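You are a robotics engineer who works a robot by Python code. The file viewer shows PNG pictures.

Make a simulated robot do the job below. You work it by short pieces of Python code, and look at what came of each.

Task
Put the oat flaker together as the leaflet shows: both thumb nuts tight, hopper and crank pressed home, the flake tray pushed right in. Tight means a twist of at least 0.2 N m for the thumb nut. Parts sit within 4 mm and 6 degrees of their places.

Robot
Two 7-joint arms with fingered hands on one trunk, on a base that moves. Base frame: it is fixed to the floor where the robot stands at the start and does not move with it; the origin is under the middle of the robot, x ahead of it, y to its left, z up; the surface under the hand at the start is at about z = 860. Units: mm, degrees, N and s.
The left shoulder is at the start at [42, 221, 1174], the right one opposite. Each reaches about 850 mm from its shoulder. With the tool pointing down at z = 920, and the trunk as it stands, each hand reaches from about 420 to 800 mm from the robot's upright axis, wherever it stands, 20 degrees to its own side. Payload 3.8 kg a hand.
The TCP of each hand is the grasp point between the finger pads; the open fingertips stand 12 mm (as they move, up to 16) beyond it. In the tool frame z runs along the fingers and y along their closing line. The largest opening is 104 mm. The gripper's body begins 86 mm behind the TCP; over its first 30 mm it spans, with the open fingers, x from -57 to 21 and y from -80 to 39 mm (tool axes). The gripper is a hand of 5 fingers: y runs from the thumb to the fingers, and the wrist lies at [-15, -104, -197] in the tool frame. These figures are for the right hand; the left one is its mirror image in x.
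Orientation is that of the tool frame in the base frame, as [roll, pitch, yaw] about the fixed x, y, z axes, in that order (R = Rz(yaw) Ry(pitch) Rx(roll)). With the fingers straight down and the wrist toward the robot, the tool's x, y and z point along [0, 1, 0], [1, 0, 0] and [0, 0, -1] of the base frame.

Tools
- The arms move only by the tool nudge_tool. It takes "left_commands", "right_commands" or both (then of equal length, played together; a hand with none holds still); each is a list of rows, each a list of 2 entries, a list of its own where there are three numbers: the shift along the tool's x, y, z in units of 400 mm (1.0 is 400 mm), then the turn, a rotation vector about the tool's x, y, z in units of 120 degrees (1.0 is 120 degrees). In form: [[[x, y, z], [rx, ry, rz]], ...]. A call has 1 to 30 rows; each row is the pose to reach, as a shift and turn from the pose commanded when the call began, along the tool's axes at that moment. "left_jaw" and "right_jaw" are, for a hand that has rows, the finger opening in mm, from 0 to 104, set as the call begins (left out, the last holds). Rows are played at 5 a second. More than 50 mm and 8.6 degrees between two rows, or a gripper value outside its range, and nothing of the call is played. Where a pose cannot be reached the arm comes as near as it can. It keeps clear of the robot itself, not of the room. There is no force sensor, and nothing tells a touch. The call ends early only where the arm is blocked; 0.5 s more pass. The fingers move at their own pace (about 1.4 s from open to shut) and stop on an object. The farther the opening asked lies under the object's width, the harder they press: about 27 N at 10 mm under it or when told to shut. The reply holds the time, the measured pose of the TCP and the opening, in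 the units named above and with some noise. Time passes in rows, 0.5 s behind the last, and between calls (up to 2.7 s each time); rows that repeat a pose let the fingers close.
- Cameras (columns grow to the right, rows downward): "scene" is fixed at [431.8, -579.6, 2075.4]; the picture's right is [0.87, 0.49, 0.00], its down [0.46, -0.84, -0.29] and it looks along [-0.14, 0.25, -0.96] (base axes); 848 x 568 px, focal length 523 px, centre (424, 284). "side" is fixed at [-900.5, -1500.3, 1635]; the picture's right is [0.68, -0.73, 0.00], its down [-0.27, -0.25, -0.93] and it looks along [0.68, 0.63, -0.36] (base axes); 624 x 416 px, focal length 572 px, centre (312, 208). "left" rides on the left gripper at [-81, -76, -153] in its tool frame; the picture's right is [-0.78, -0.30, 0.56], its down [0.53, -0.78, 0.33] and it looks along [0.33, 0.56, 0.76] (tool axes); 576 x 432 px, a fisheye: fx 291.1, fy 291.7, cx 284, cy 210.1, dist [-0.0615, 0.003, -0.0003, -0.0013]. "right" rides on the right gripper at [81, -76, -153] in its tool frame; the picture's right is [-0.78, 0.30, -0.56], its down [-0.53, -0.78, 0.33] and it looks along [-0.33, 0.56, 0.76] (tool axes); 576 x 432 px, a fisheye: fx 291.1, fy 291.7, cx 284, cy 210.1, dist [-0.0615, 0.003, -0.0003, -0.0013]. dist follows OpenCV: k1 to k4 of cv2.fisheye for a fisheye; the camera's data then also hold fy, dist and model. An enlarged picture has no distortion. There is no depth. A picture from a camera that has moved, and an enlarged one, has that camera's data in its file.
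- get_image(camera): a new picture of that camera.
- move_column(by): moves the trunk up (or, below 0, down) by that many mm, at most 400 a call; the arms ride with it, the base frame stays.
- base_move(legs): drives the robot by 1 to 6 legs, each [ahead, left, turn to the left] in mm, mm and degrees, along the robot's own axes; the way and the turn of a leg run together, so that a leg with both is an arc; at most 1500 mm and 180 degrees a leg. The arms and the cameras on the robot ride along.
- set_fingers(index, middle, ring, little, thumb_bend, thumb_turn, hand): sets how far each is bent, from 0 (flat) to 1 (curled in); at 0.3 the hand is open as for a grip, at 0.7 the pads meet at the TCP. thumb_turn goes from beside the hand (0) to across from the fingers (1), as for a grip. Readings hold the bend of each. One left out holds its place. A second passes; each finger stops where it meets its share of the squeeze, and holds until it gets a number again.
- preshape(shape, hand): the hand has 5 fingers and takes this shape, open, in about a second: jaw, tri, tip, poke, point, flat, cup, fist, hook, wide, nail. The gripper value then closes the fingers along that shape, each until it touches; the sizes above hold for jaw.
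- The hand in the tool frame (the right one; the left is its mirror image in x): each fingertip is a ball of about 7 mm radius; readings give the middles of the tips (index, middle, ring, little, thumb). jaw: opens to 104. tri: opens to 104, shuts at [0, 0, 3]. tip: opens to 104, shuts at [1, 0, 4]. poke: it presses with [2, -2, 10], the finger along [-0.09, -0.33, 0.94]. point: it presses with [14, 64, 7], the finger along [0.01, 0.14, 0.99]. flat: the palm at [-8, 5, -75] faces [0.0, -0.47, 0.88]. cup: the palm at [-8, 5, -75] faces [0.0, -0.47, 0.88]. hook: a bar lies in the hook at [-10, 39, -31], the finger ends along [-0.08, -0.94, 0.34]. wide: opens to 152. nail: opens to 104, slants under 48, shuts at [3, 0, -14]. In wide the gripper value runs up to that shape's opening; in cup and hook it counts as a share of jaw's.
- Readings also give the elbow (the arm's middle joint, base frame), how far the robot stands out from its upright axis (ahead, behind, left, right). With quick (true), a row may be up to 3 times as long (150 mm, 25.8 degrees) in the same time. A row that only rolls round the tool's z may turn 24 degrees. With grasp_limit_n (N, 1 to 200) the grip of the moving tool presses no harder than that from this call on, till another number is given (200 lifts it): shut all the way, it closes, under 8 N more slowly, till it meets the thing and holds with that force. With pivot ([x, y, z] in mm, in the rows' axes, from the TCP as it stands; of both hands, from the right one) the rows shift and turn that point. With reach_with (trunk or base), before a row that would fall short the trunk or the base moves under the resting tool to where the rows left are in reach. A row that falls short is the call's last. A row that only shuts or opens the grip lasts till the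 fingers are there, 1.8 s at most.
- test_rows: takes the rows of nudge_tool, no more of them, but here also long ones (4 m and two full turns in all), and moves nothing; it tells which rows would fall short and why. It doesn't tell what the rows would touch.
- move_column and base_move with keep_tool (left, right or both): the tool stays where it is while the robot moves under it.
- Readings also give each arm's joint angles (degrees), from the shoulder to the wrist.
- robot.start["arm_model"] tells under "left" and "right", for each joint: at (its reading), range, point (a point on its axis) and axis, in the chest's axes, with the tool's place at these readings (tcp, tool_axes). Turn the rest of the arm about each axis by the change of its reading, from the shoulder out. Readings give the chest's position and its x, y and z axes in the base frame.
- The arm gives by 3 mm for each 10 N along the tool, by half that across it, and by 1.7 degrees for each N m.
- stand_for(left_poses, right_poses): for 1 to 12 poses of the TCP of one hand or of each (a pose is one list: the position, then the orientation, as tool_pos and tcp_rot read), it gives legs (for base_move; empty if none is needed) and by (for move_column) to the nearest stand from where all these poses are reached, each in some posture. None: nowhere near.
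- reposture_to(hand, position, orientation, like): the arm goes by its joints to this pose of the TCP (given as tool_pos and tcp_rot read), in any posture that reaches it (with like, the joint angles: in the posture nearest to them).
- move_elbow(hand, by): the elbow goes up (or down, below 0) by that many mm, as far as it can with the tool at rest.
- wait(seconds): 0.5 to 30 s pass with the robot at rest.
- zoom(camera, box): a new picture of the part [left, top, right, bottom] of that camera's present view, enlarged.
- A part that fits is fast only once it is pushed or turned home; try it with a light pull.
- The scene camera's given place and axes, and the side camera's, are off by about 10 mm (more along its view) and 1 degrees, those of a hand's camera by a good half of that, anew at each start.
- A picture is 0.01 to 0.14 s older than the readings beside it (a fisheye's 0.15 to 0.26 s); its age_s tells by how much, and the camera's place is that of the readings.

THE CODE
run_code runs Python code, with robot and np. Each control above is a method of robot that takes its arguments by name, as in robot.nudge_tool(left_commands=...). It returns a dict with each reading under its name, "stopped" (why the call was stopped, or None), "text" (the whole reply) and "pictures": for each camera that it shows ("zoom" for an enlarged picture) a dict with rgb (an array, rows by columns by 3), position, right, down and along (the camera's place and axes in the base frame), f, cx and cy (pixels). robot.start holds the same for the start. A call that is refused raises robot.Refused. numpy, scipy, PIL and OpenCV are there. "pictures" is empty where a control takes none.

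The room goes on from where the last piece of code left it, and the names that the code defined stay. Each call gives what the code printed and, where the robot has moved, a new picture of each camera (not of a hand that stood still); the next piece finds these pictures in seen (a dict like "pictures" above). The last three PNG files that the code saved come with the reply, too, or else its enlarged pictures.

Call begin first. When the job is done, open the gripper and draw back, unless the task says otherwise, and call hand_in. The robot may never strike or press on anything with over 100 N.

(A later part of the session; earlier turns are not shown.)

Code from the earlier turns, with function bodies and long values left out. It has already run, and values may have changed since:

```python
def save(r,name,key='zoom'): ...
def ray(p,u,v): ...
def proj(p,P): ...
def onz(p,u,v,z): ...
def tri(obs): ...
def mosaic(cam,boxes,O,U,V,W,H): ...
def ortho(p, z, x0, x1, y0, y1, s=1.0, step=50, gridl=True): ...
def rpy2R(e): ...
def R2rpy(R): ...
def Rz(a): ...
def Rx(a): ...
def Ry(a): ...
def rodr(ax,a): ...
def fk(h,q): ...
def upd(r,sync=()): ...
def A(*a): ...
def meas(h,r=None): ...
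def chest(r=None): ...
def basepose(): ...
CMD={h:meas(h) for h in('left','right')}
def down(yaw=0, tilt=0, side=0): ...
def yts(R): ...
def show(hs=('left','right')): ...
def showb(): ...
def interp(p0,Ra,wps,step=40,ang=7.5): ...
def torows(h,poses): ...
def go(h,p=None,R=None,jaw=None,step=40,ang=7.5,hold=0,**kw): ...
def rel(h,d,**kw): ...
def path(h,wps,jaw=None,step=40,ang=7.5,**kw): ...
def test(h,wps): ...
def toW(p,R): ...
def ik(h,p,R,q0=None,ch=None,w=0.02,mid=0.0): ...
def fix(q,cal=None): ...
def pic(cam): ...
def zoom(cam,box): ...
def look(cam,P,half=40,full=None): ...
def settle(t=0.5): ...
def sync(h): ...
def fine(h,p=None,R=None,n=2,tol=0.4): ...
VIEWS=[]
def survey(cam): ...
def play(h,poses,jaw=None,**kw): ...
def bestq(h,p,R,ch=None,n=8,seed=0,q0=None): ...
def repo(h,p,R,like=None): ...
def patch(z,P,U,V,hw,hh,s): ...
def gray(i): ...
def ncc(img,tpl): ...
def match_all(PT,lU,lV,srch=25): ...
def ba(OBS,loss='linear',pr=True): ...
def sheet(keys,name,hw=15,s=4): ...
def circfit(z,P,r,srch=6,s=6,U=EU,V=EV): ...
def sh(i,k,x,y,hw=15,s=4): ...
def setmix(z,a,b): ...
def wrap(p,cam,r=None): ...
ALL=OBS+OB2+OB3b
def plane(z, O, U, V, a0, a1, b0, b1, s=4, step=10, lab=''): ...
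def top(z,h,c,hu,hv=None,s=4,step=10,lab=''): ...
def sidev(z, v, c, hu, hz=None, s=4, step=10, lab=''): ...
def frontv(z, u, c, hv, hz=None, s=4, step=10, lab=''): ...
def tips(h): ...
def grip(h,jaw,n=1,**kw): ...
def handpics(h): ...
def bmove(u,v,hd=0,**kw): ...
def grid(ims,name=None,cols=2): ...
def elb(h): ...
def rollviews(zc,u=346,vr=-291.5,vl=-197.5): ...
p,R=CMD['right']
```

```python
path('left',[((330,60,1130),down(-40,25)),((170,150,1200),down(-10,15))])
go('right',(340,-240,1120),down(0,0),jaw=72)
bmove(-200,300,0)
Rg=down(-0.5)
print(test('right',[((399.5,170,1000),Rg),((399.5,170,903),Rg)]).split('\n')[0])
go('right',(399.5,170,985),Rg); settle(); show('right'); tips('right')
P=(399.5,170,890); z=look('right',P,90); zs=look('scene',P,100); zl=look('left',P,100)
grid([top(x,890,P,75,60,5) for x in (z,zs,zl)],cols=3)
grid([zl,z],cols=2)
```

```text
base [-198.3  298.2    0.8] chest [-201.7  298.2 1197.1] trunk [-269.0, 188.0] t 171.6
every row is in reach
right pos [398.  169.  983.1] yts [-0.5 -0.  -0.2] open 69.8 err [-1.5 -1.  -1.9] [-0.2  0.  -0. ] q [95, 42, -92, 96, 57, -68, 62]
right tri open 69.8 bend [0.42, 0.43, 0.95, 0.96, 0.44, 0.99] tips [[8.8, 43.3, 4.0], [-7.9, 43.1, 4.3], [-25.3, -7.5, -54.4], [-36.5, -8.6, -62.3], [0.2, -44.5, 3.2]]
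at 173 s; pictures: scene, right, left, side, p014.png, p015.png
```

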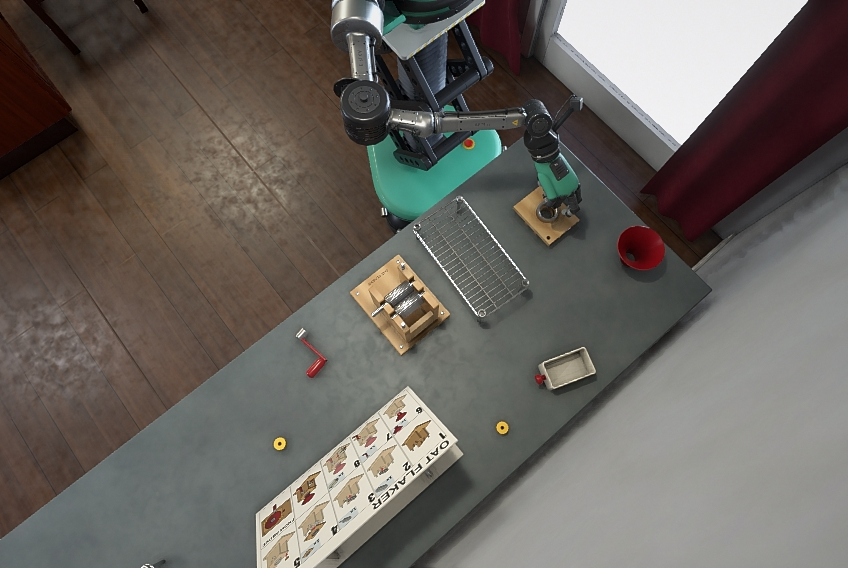

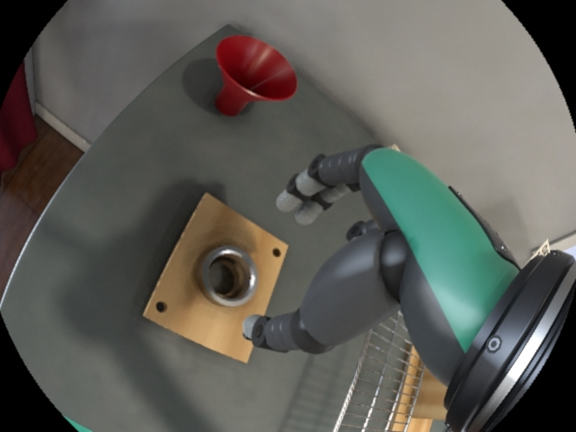

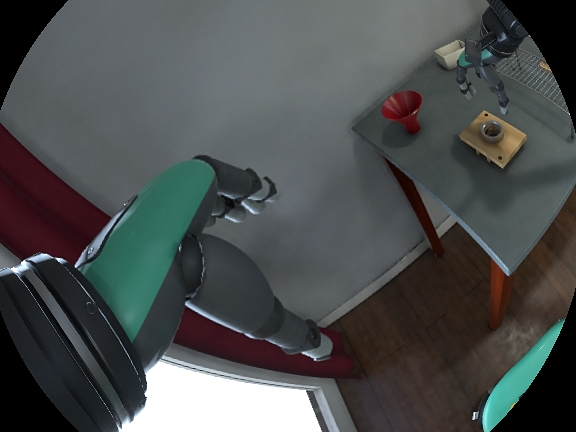

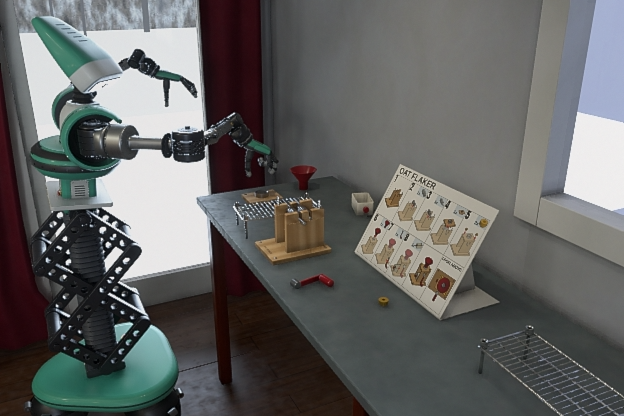

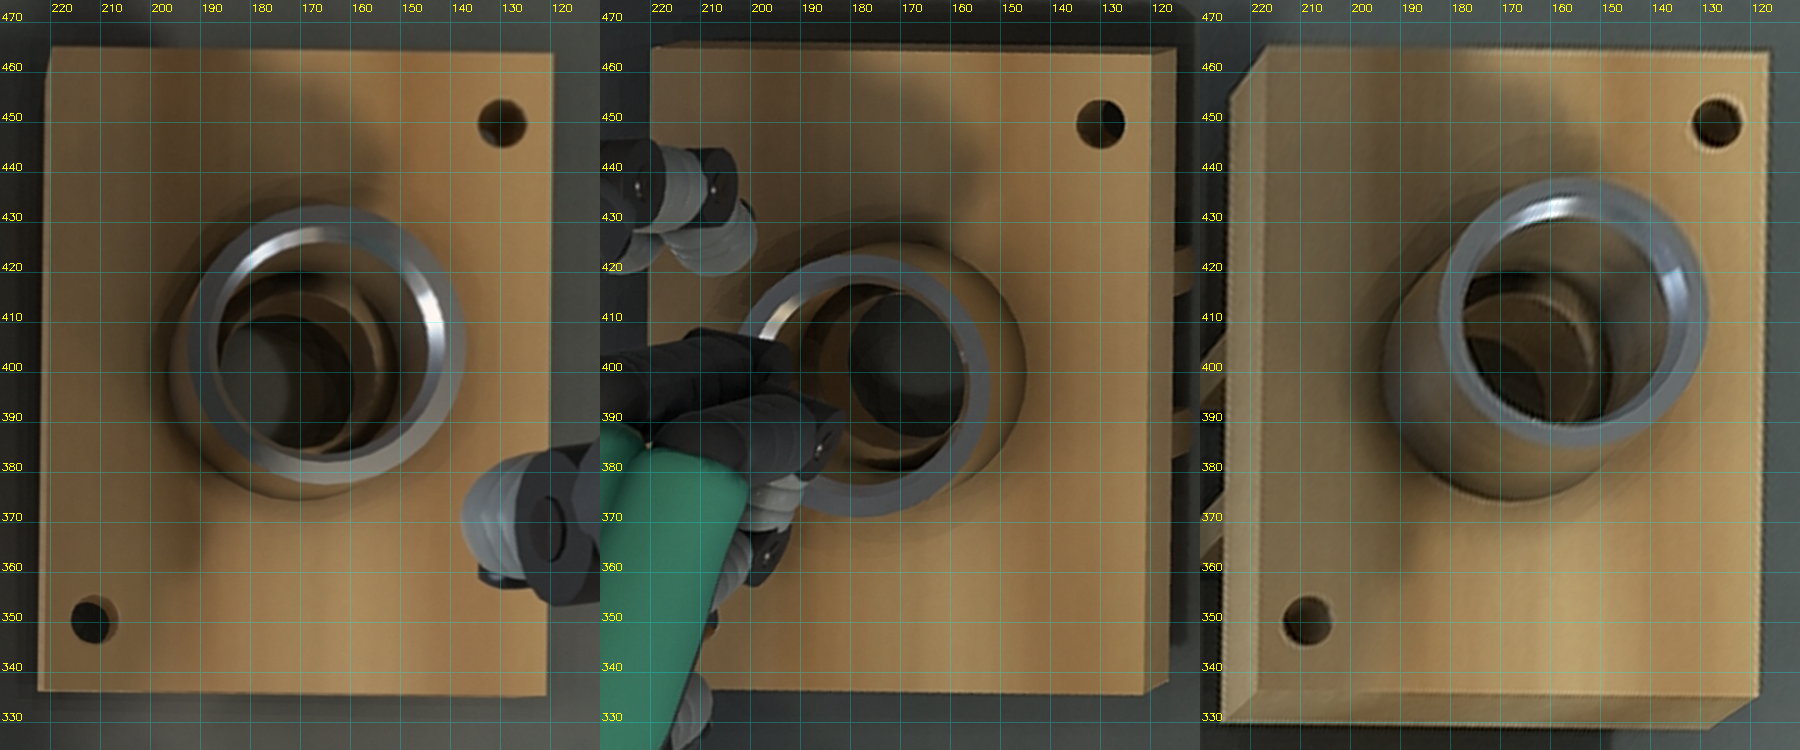

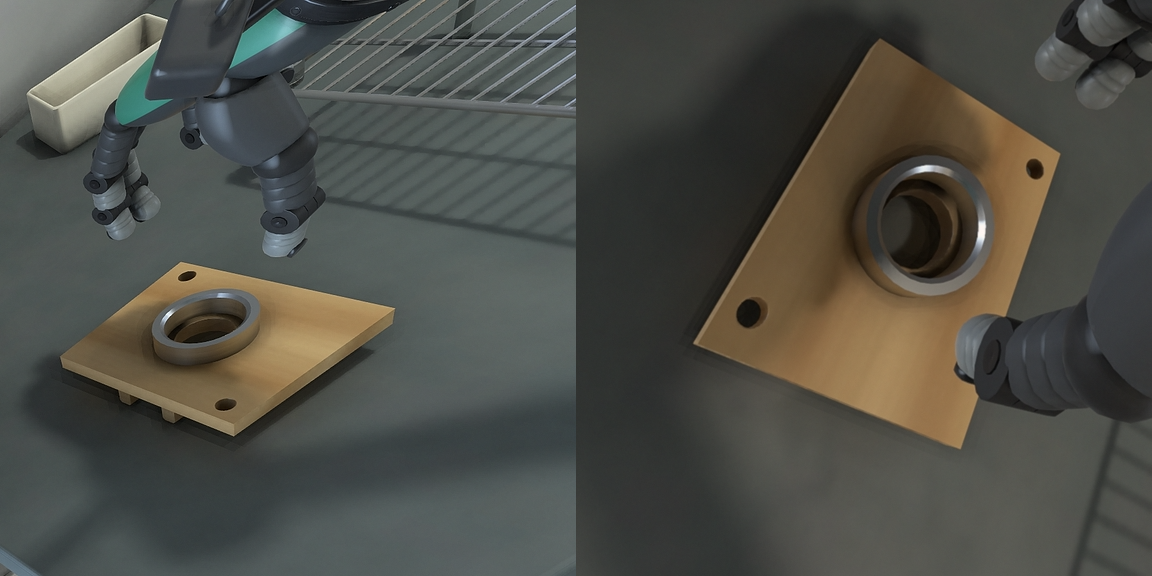

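```python
go('right',(401,171,925),Rg,step=15); show('right')
go('right',(401,171,904.5),Rg,step=5,hold=1); show('right')
grip('right',36,2); tips('right'); show('right')
rel('right',(0,0,40),step=6); tips('right'); show('right')
p,R=meas('right'); grid([look('right',p-A(0,0,10),80),look('left',p,90),look('side',p,90)],cols=3)
```

```text
right pos [400.7 170.  924.4] yts [-0.5 -0.  -0.2] open 69.8 err [-0.3 -1.  -0.6] [-0.2  0.  -0. ] q [90, 41, -95, 94, 52, -63, 65]
right pos [400.5 170.5 904.6] yts [-0.5 -0.  -0.2] open 69.8 err [-0.5 -0.5  0.1] [-0.2  0.  -0. ] q [88, 40, -96, 92, 50, -61, 66]
right tri open 39.7 bend [0.53, 0.53, 1.0, 1.0, 0.55, 1.0] tips [[9.1, 29.5, 4.4], [-9.5, 29.8, 3.5], [-23.6, -7.6, -62.5], [-35.4, -6.5, -68.0], [-0.8, -29.2, 3.5]]
right pos [400.6 170.8 904.8] yts [-0.5  0.1 -0.2] open 39.7 err [-0.4 -0.2  0.3] [-0.2 -0.1  0. ] q [88, 40, -96, 93, 50, -61, 66]
right tri open 42.2 bend [0.53, 0.53, 1.0, 1.0, 0.55, 1.0] tips [[9.1, 29.4, 4.2], [-9.5, 29.8, 3.5], [-25.1, -4.3, -65.6], [-36.6, -5.6, -70.9], [-0.8, -29.2, 3.5]]
right pos [400.4 171.1 943.6] yts [-0.5  0.1 -0.2] open 42.2 err [-0.6  0.1 -0.9] [-0.2 -0.1  0. ] q [92, 41, -94, 94, 54, -64, 64]
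at 180 s; pictures: scene, right, side, p016.png
```

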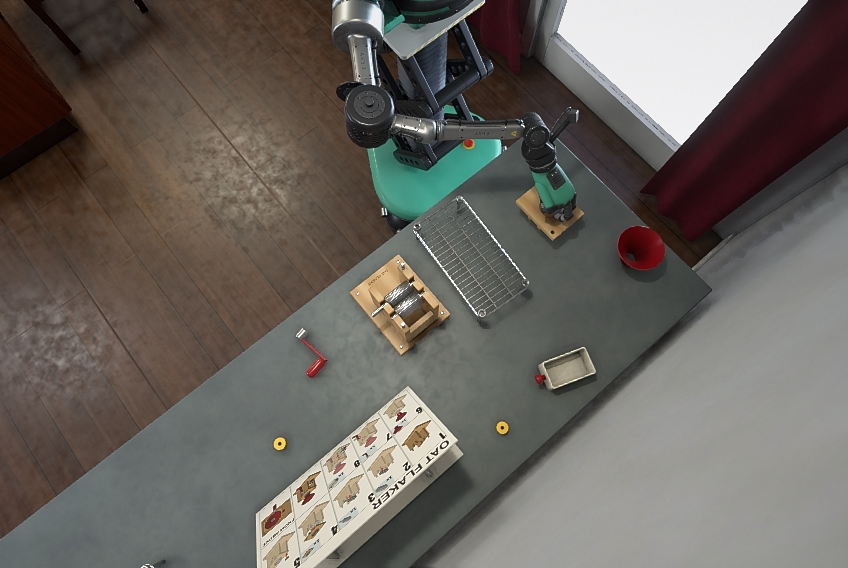

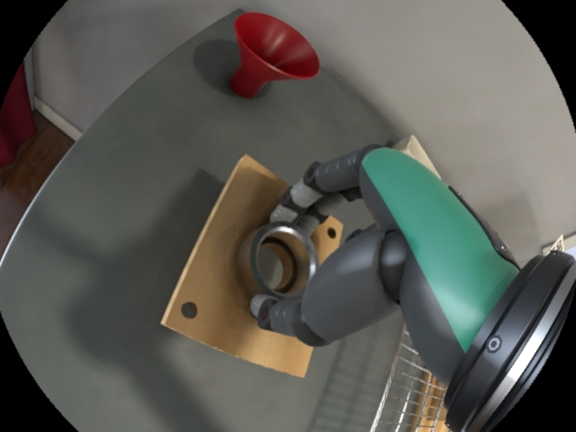

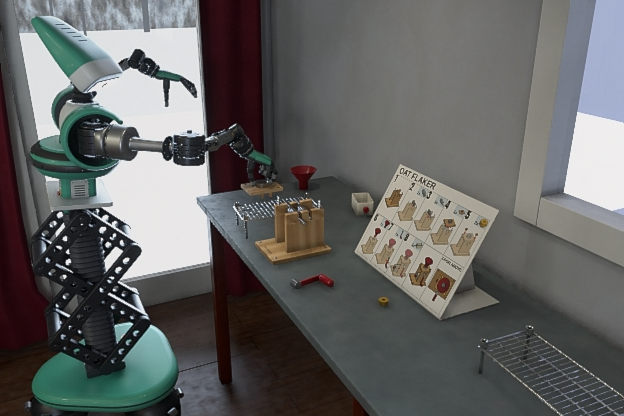

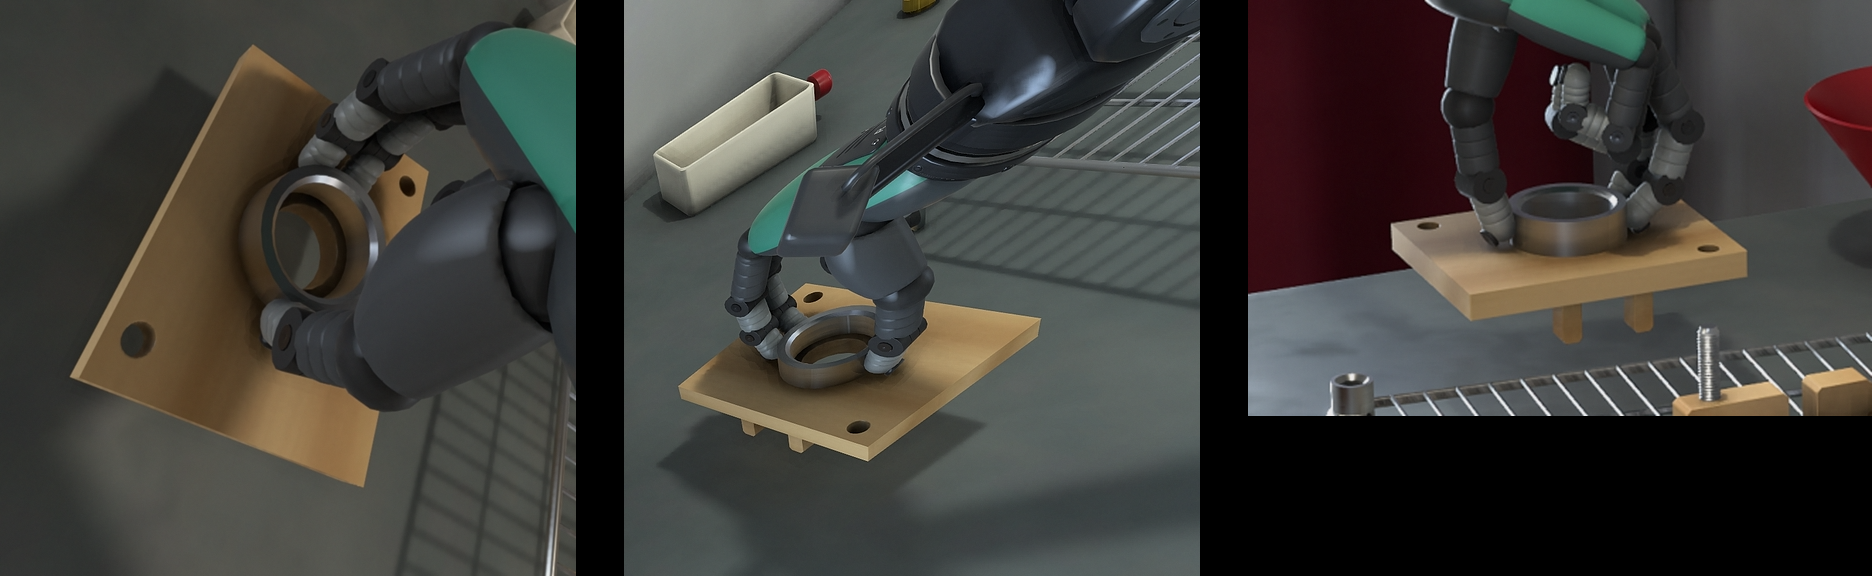

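```python
go('right',(380,165,1130),Rg,step=20)
bmove(-230,-100,0)
Rl=down(-60,35)
path('left',[((330,60,1120),down(-40,25)),((495,-70,1020),Rl)]); show('left')
go('right',(362.5,-244,1100),down(-0.2),step=15); go('right',(362.5,-244,1062),step=8); settle(); show('right'); tips('right')
P=(362,-244.5,1040)
zr=look('right',P,85); zl=look('left',(362,-200,1025),70); zs=look('scene',P,85); zd=look('side',P,75)
grid([zr,zl,zs,zd],cols=2)
```

```text
base [-232.4 -100.3    0.3] chest [-235.8 -100.3 1193.9] trunk [-266.0, 190.0] t 186.3
left pos [ 494.1  -69.9 1020.1] yts [-60.   35.1  -0.1] open 103.9 err [-0.9  0.1  0.1] [-0.1  0.  -0.1] q [82, 16, -68, 35, 132, -46, -72]
right pos [ 361.3 -245.4 1061.9] yts [-0.1 -0.  -0.1] open 42.3 err [-1.2 -1.4 -0.1] [-0.1  0.   0.1] q [101, 44, -86, 96, 65, -75, 55]
right tri open 42.3 bend [0.53, 0.53, 1.0, 1.0, 0.55, 1.0] tips [[7.8, 28.5, 3.9], [-8.2, 30.2, 4.0], [-25.1, -4.3, -65.6], [-36.6, -5.6, -70.9], [-0.1, -30.5, 3.8]]
at 192 s; pictures: scene, right, left, side, p017.png
```

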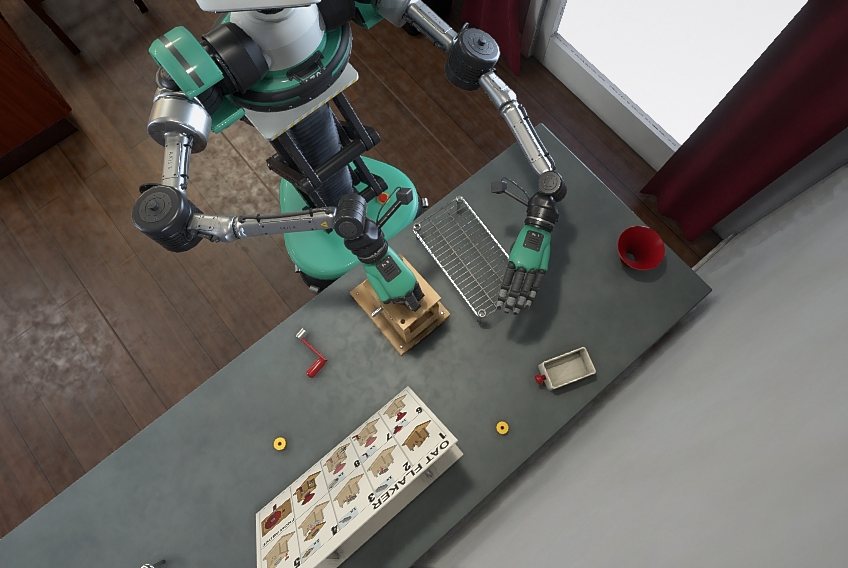

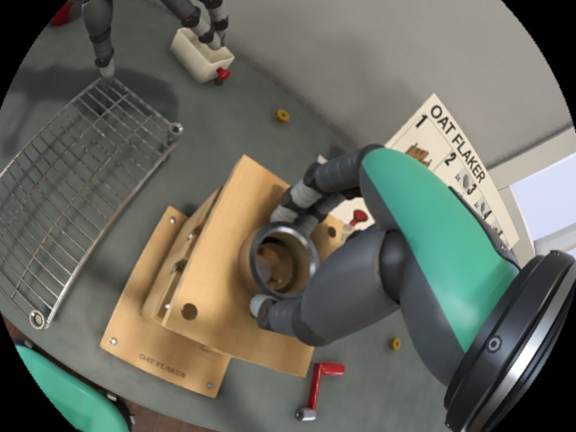

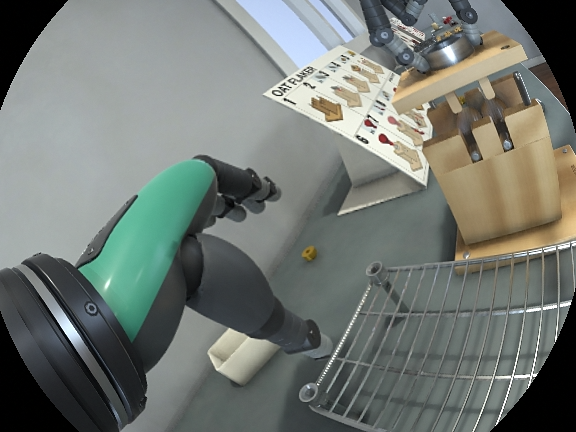

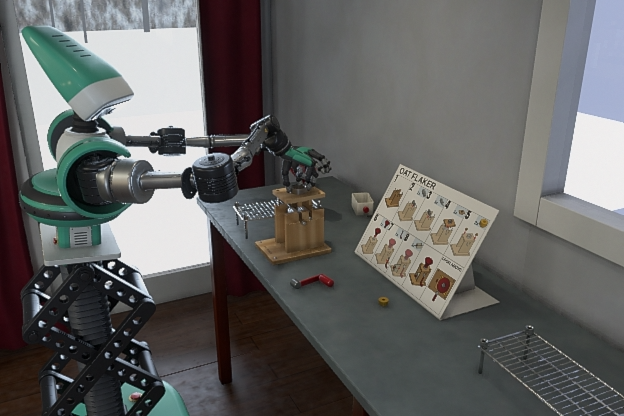

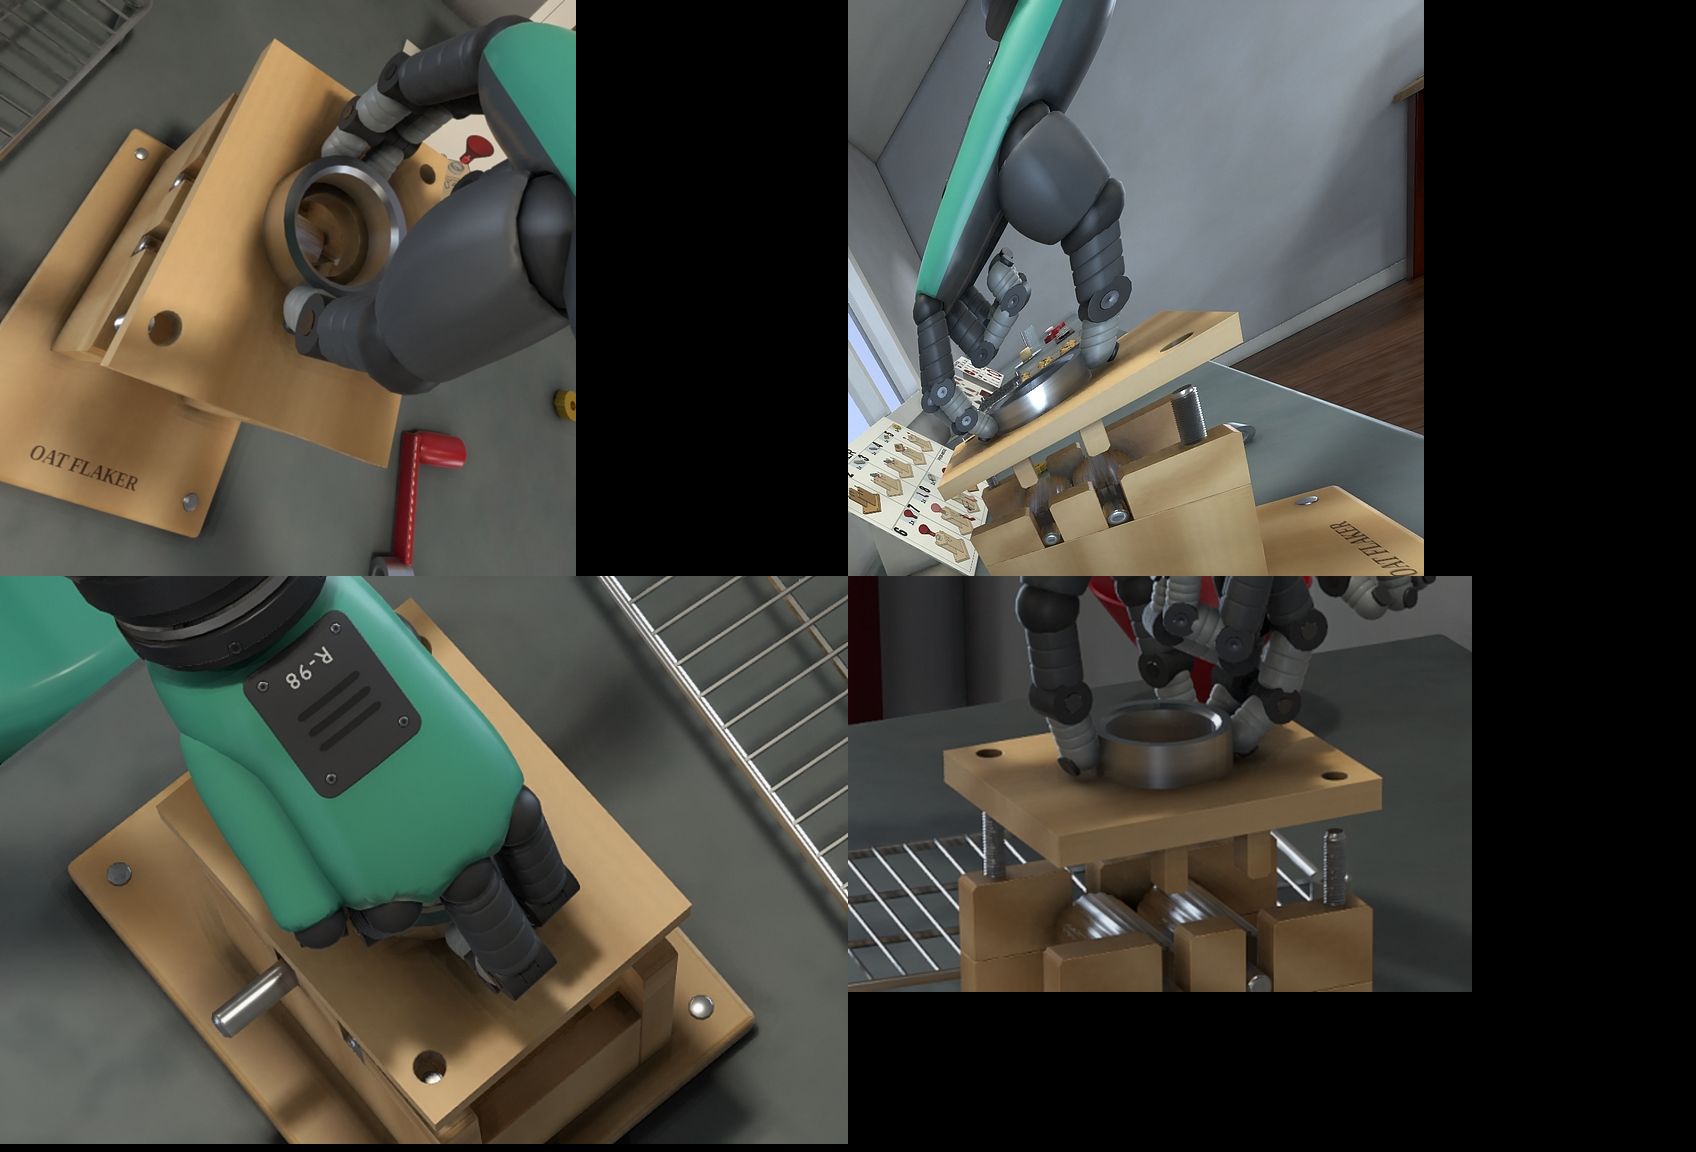

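```python
C=[tri([(zs,435,548),(zd,534,201)]),tri([(zs,156,230),(zd,212,262)]),tri([(zs,411,22),(zd,96,174)])]
HR=tri([(zs,429,490),(zd,487,200)]); HL=tri([(zd,141,177),(zr,165,328)])
print(C,HR,HL,sep='\n')
print('SL by scene',onz(fix(VIEWS[13]['z']['SL']),*[o[2] for o in ALL if o[0]==13 and o[1]=='SL'][0],1026.6),'SR by scene',onz(fix(VIEWS[13]['z']['SR']),*[o[2] for o in ALL if o[0]==13 and o[1]=='SR'][0],1026.6))
def lidviews(zt):
    zs=look('scene',(362,-244.5,zt),85); zd=look('side',(362,-244.5,1020),75); zl=look('left',(350,-200,1015),55)
    grid([sidev(zd,-291.5,(362,1015),70,42,6,5,'side, right face'),sidev(zl,-197.5,(362,1015),70,42,6,5,'left cam, left face'),top(zs,zt,(400,-244.5),42,70,6,5,'scene lid top'),look('right',(313,-204,zt),35)],cols=2)
lidviews(1048)
```

```text
[(array([ 427.32, -294.22, 1049.  ]), [0.2, 0.2]), (array([ 299.79, -296.82, 1047.97]), [0.6, 0.6]), (array([ 297.86, -197.06, 1048.5 ]), [0.2, 0.2])]
(array([ 413.04, -284.72, 1048.61]), [0.4, 0.4])
(array([ 311.69, -207.13, 1048.37]), [0.1, 0.1])
SL by scene [ 312.92 -204.44 1026.6 ] SR by scene [ 412.65 -285.   1026.6 ]
at 192 s; pictures: p018.png
```

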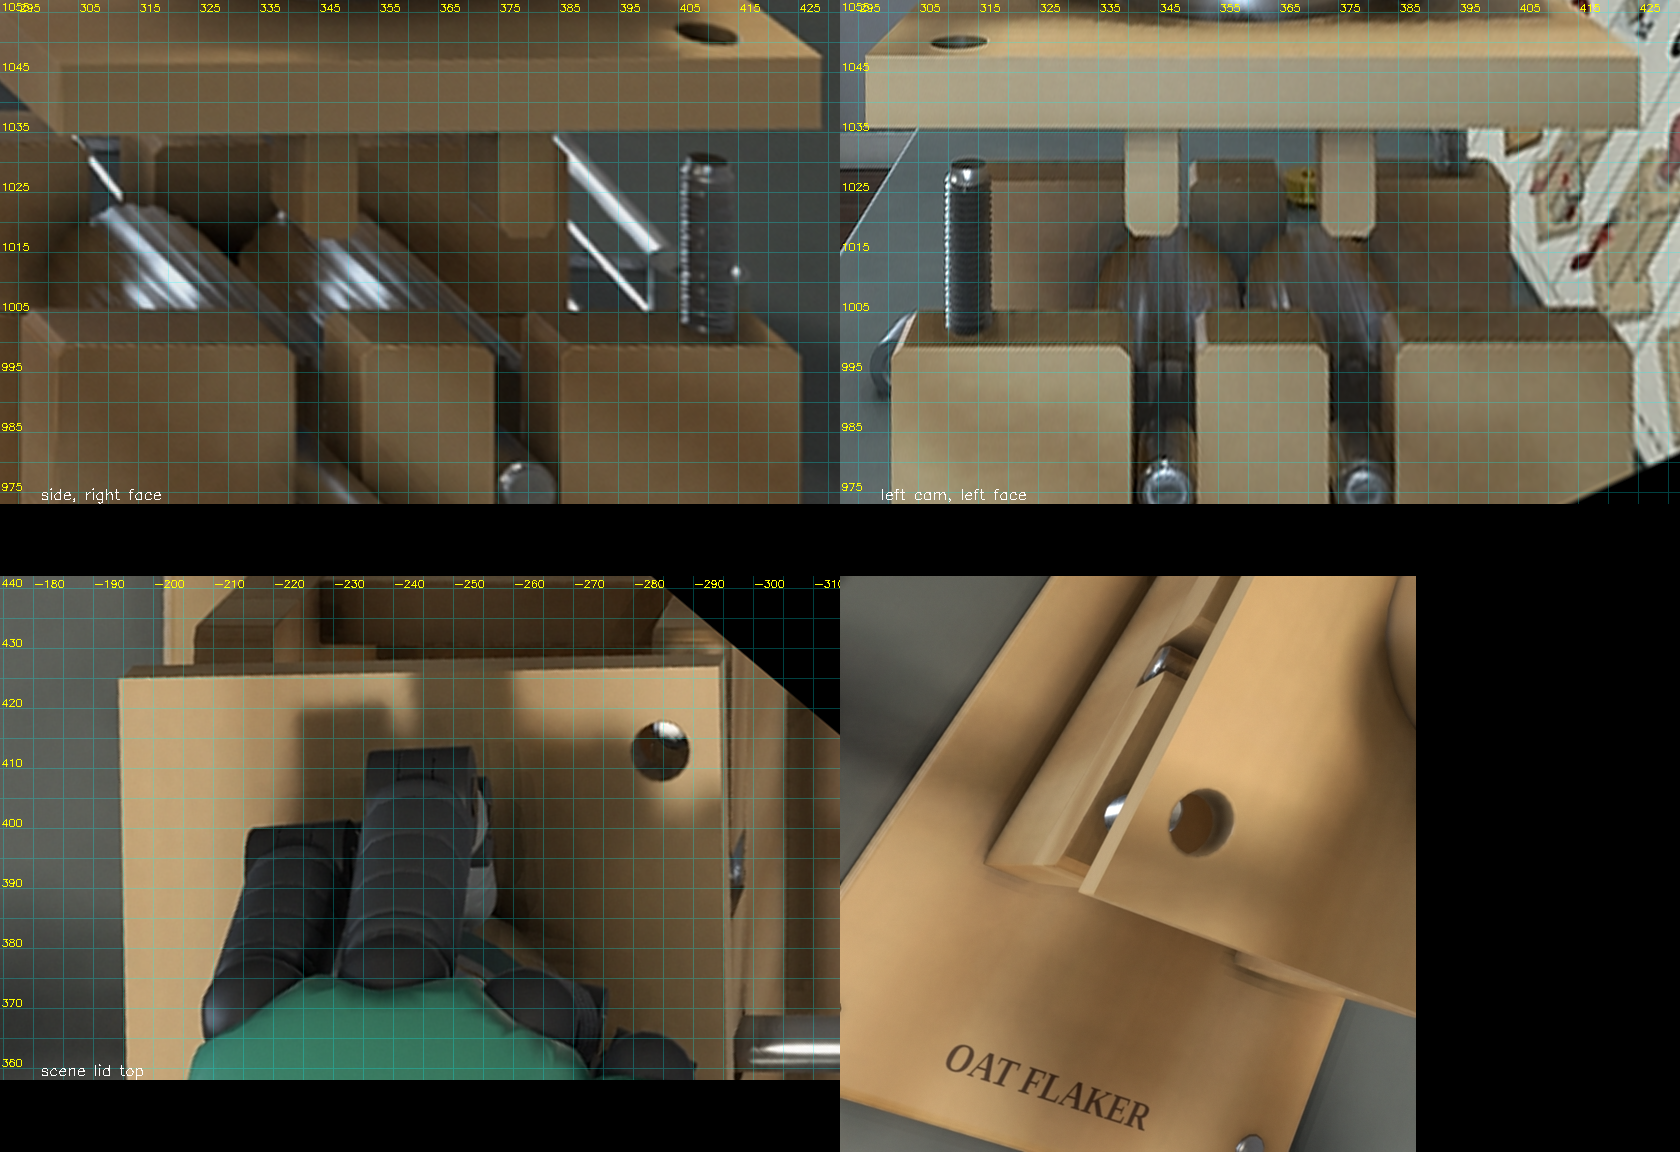

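```python
p,R=CMD['right']; go('right',p+A(0.2,0.9,-7),Rz(-1.4)@R,step=2,hold=1); show('right')
lidviews(1041.3)
```

```text
right pos [ 362.  -243.2 1054.9] yts [-1.6  0.   0. ] open 42.3 err [-0.7 -0.1 -0.1] [-0. -0.  0.] q [102, 43, -89, 96, 65, -74, 58]
at 194 s; pictures: scene, right, side, p019.png
```

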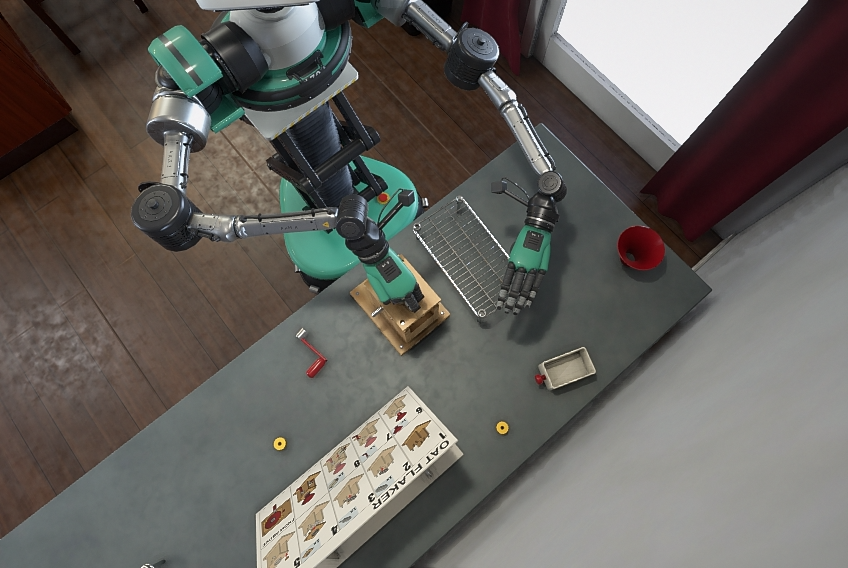

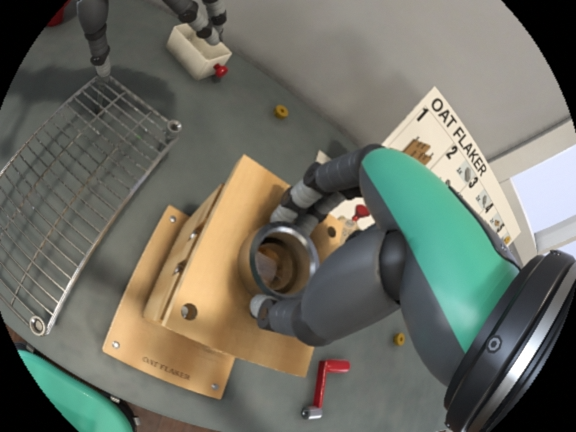

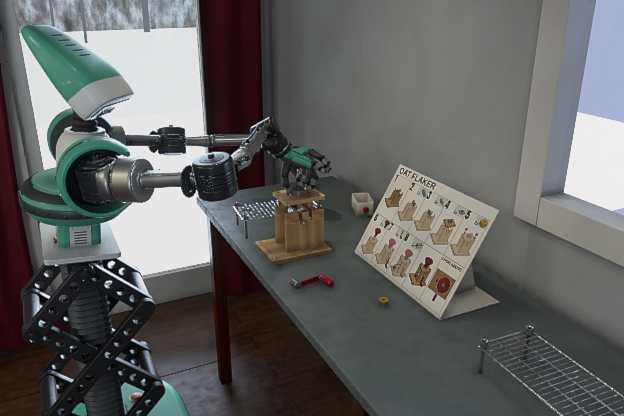

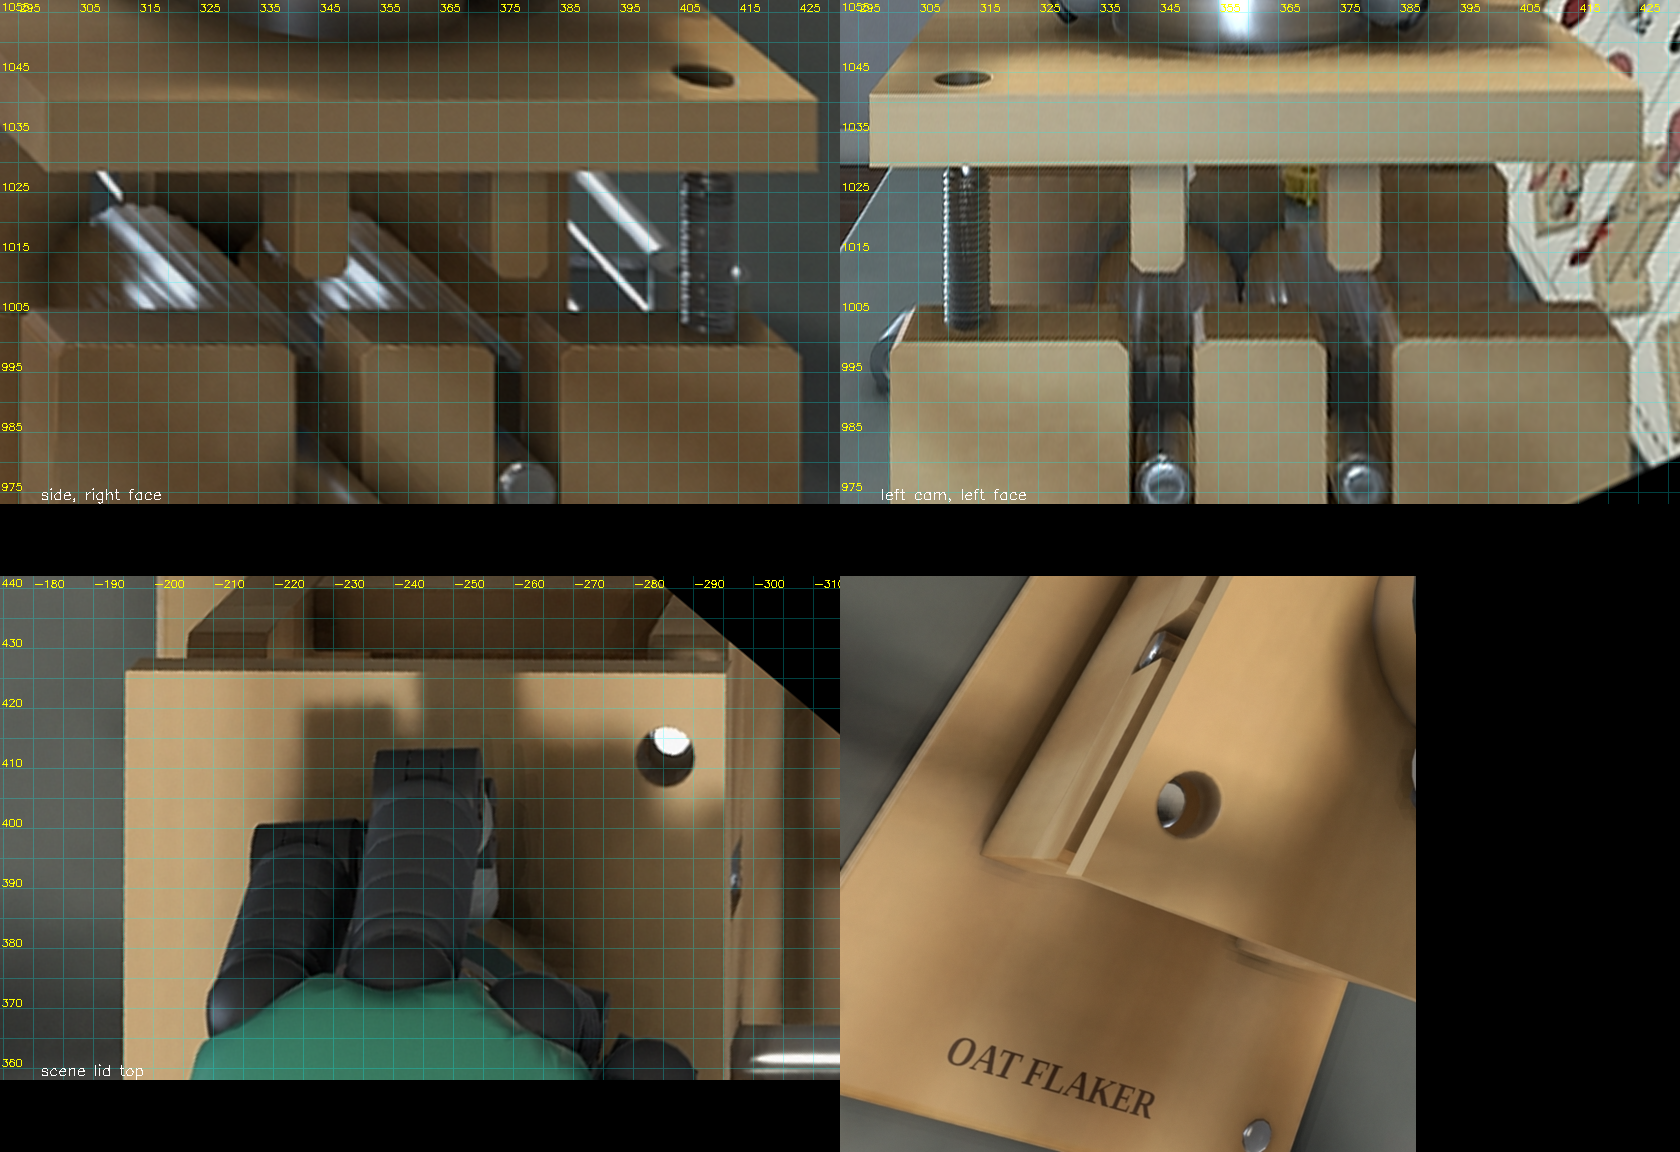

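```python
rel('right',(0.7,0.3,0),hold=1)
rel('right',(0,0,-8),step=2,hold=1); show('right')
rel('right',(0,0,-10),step=2,hold=1); show('right'); tips('right')
lidviews(1023.3)
```

```text
right pos [ 364.4 -243.  1047.4] yts [-1.6  0.   0. ] open 42.3 err [ 1.  -0.2  0.4] [-0. -0.  0.] q [101, 43, -89, 96, 64, -73, 58]
right pos [ 364.4 -243.6 1036.4] yts [-1.6 -0.  -0.1] open 42.1 err [ 1.  -0.8 -0.6] [-0.1  0.   0. ] q [100, 43, -89, 96, 63, -73, 58]
right tri open 42.1 bend [0.53, 0.53, 1.0, 1.0, 0.55, 1.0] tips [[9.6, 29.0, 4.4], [-9.4, 30.2, 3.8], [-25.1, -4.3, -65.6], [-36.6, -5.6, -70.9], [-1.2, -30.4, 2.9]]
at 197 s; pictures: scene, right, side, p020.png
```

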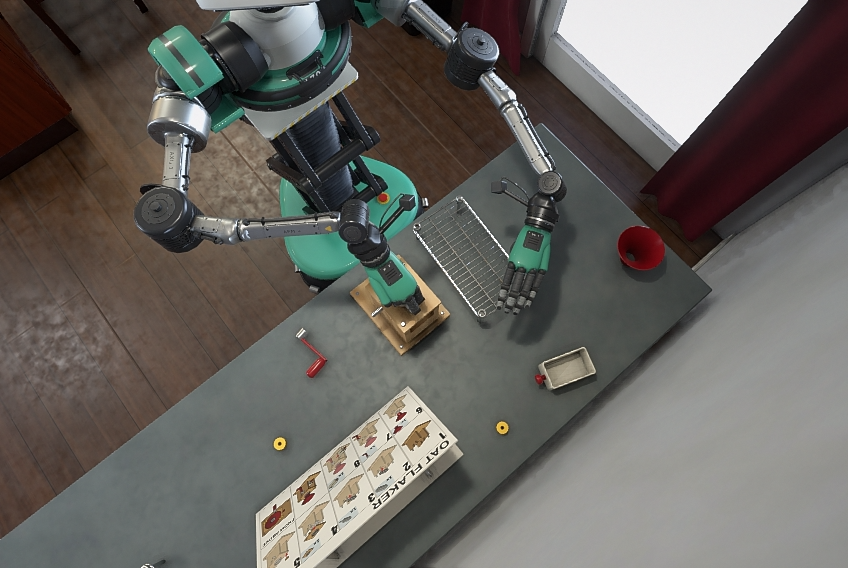

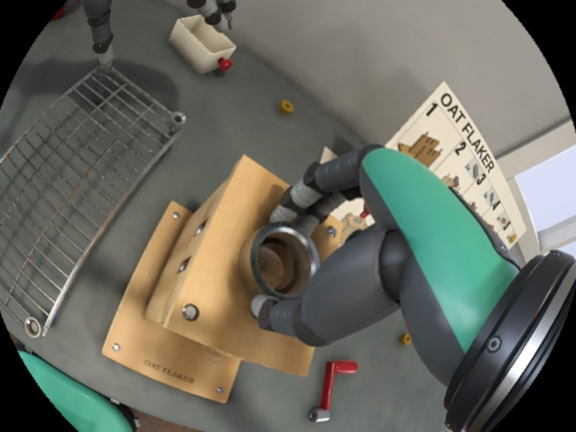

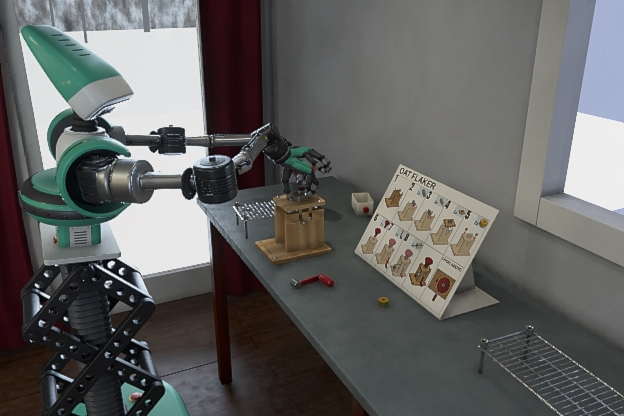

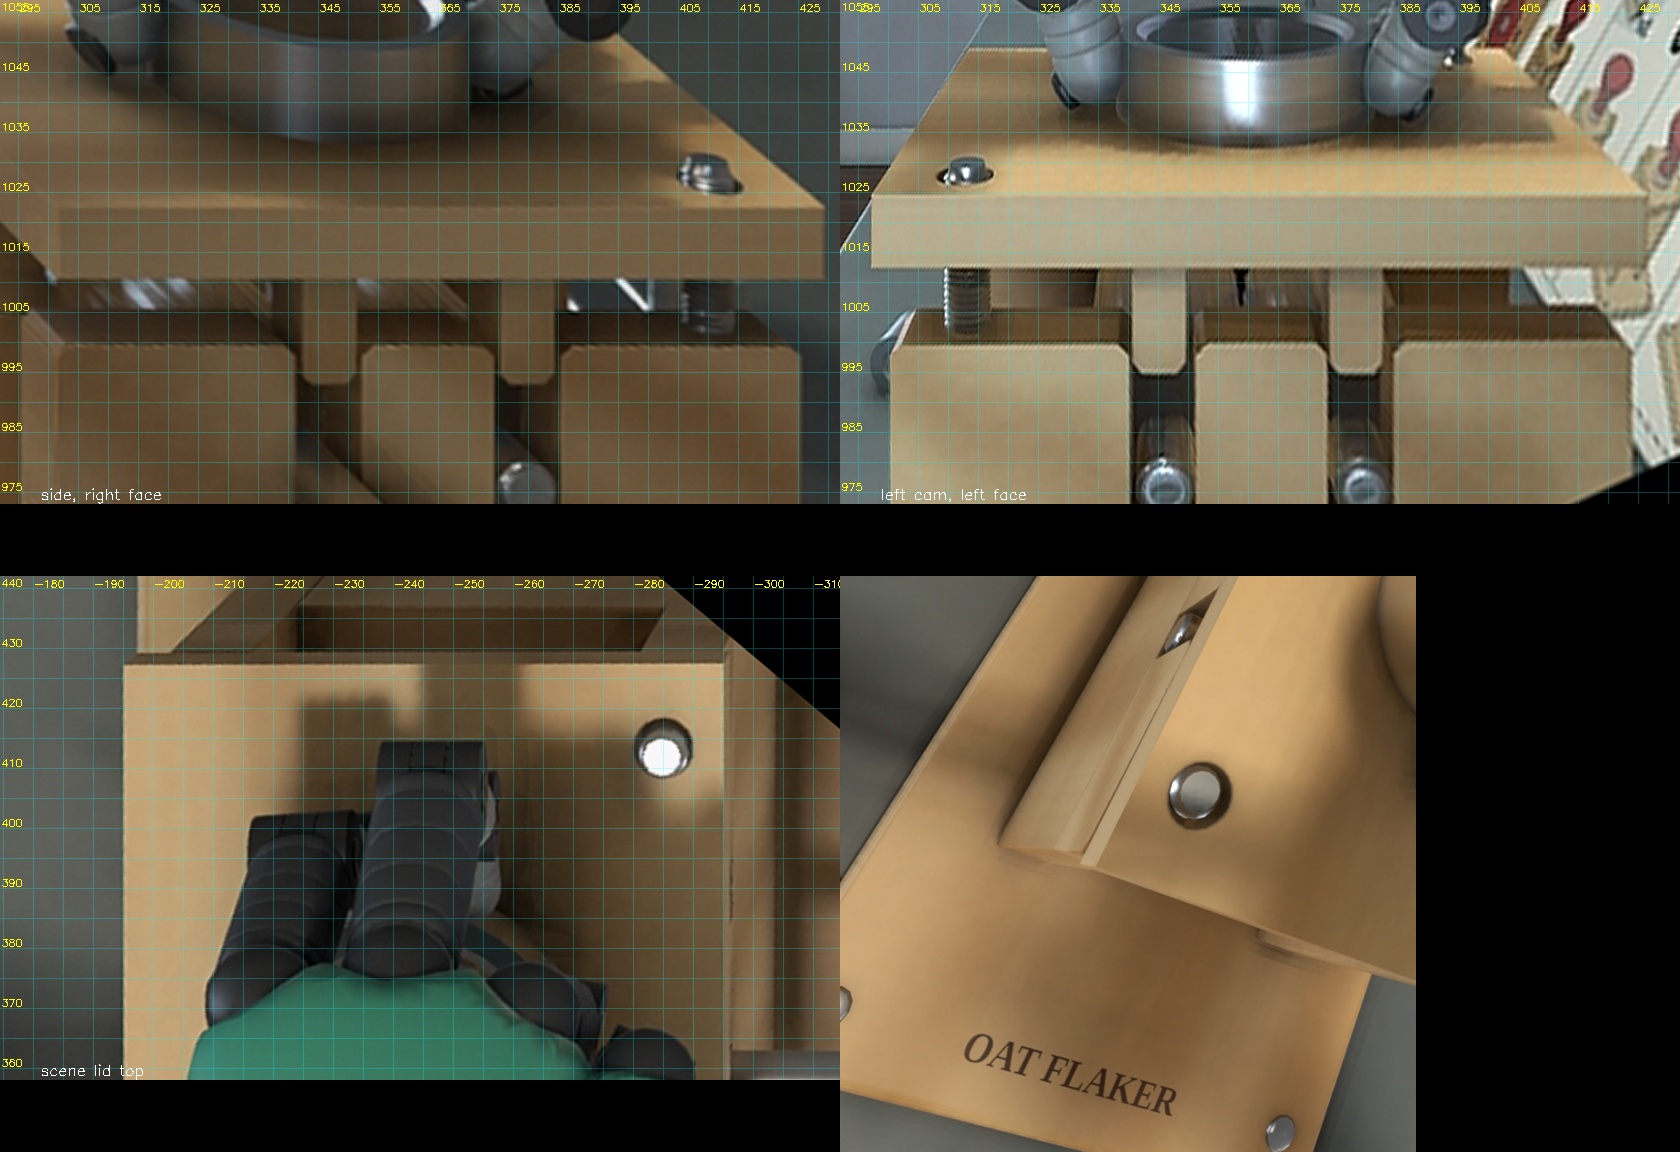

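```python
rel('right',(0,0,-13),step=2,hold=1); show('right')
grip('right',66,2); rel('right',(0,0,25),step=8); rel('right',(-30,-30,70),step=25); show('right')
lidviews(1012)
```

```text
right pos [ 363.7 -243.1 1024.4] yts [-1.6  0.1  0. ] open 42.1 err [ 0.3 -0.3  0.4] [-0.  -0.1  0. ] q [99, 44, -90, 96, 62, -72, 59]
right pos [ 333.6 -273.9 1118.7] yts [-1.6  0.1  0. ] open 67.7 err [ 0.2 -1.1 -0.3] [-0.  -0.1  0. ] q [107, 50, -83, 101, 70, -81, 54]
at 203 s; pictures: scene, right, side, p021.png
```

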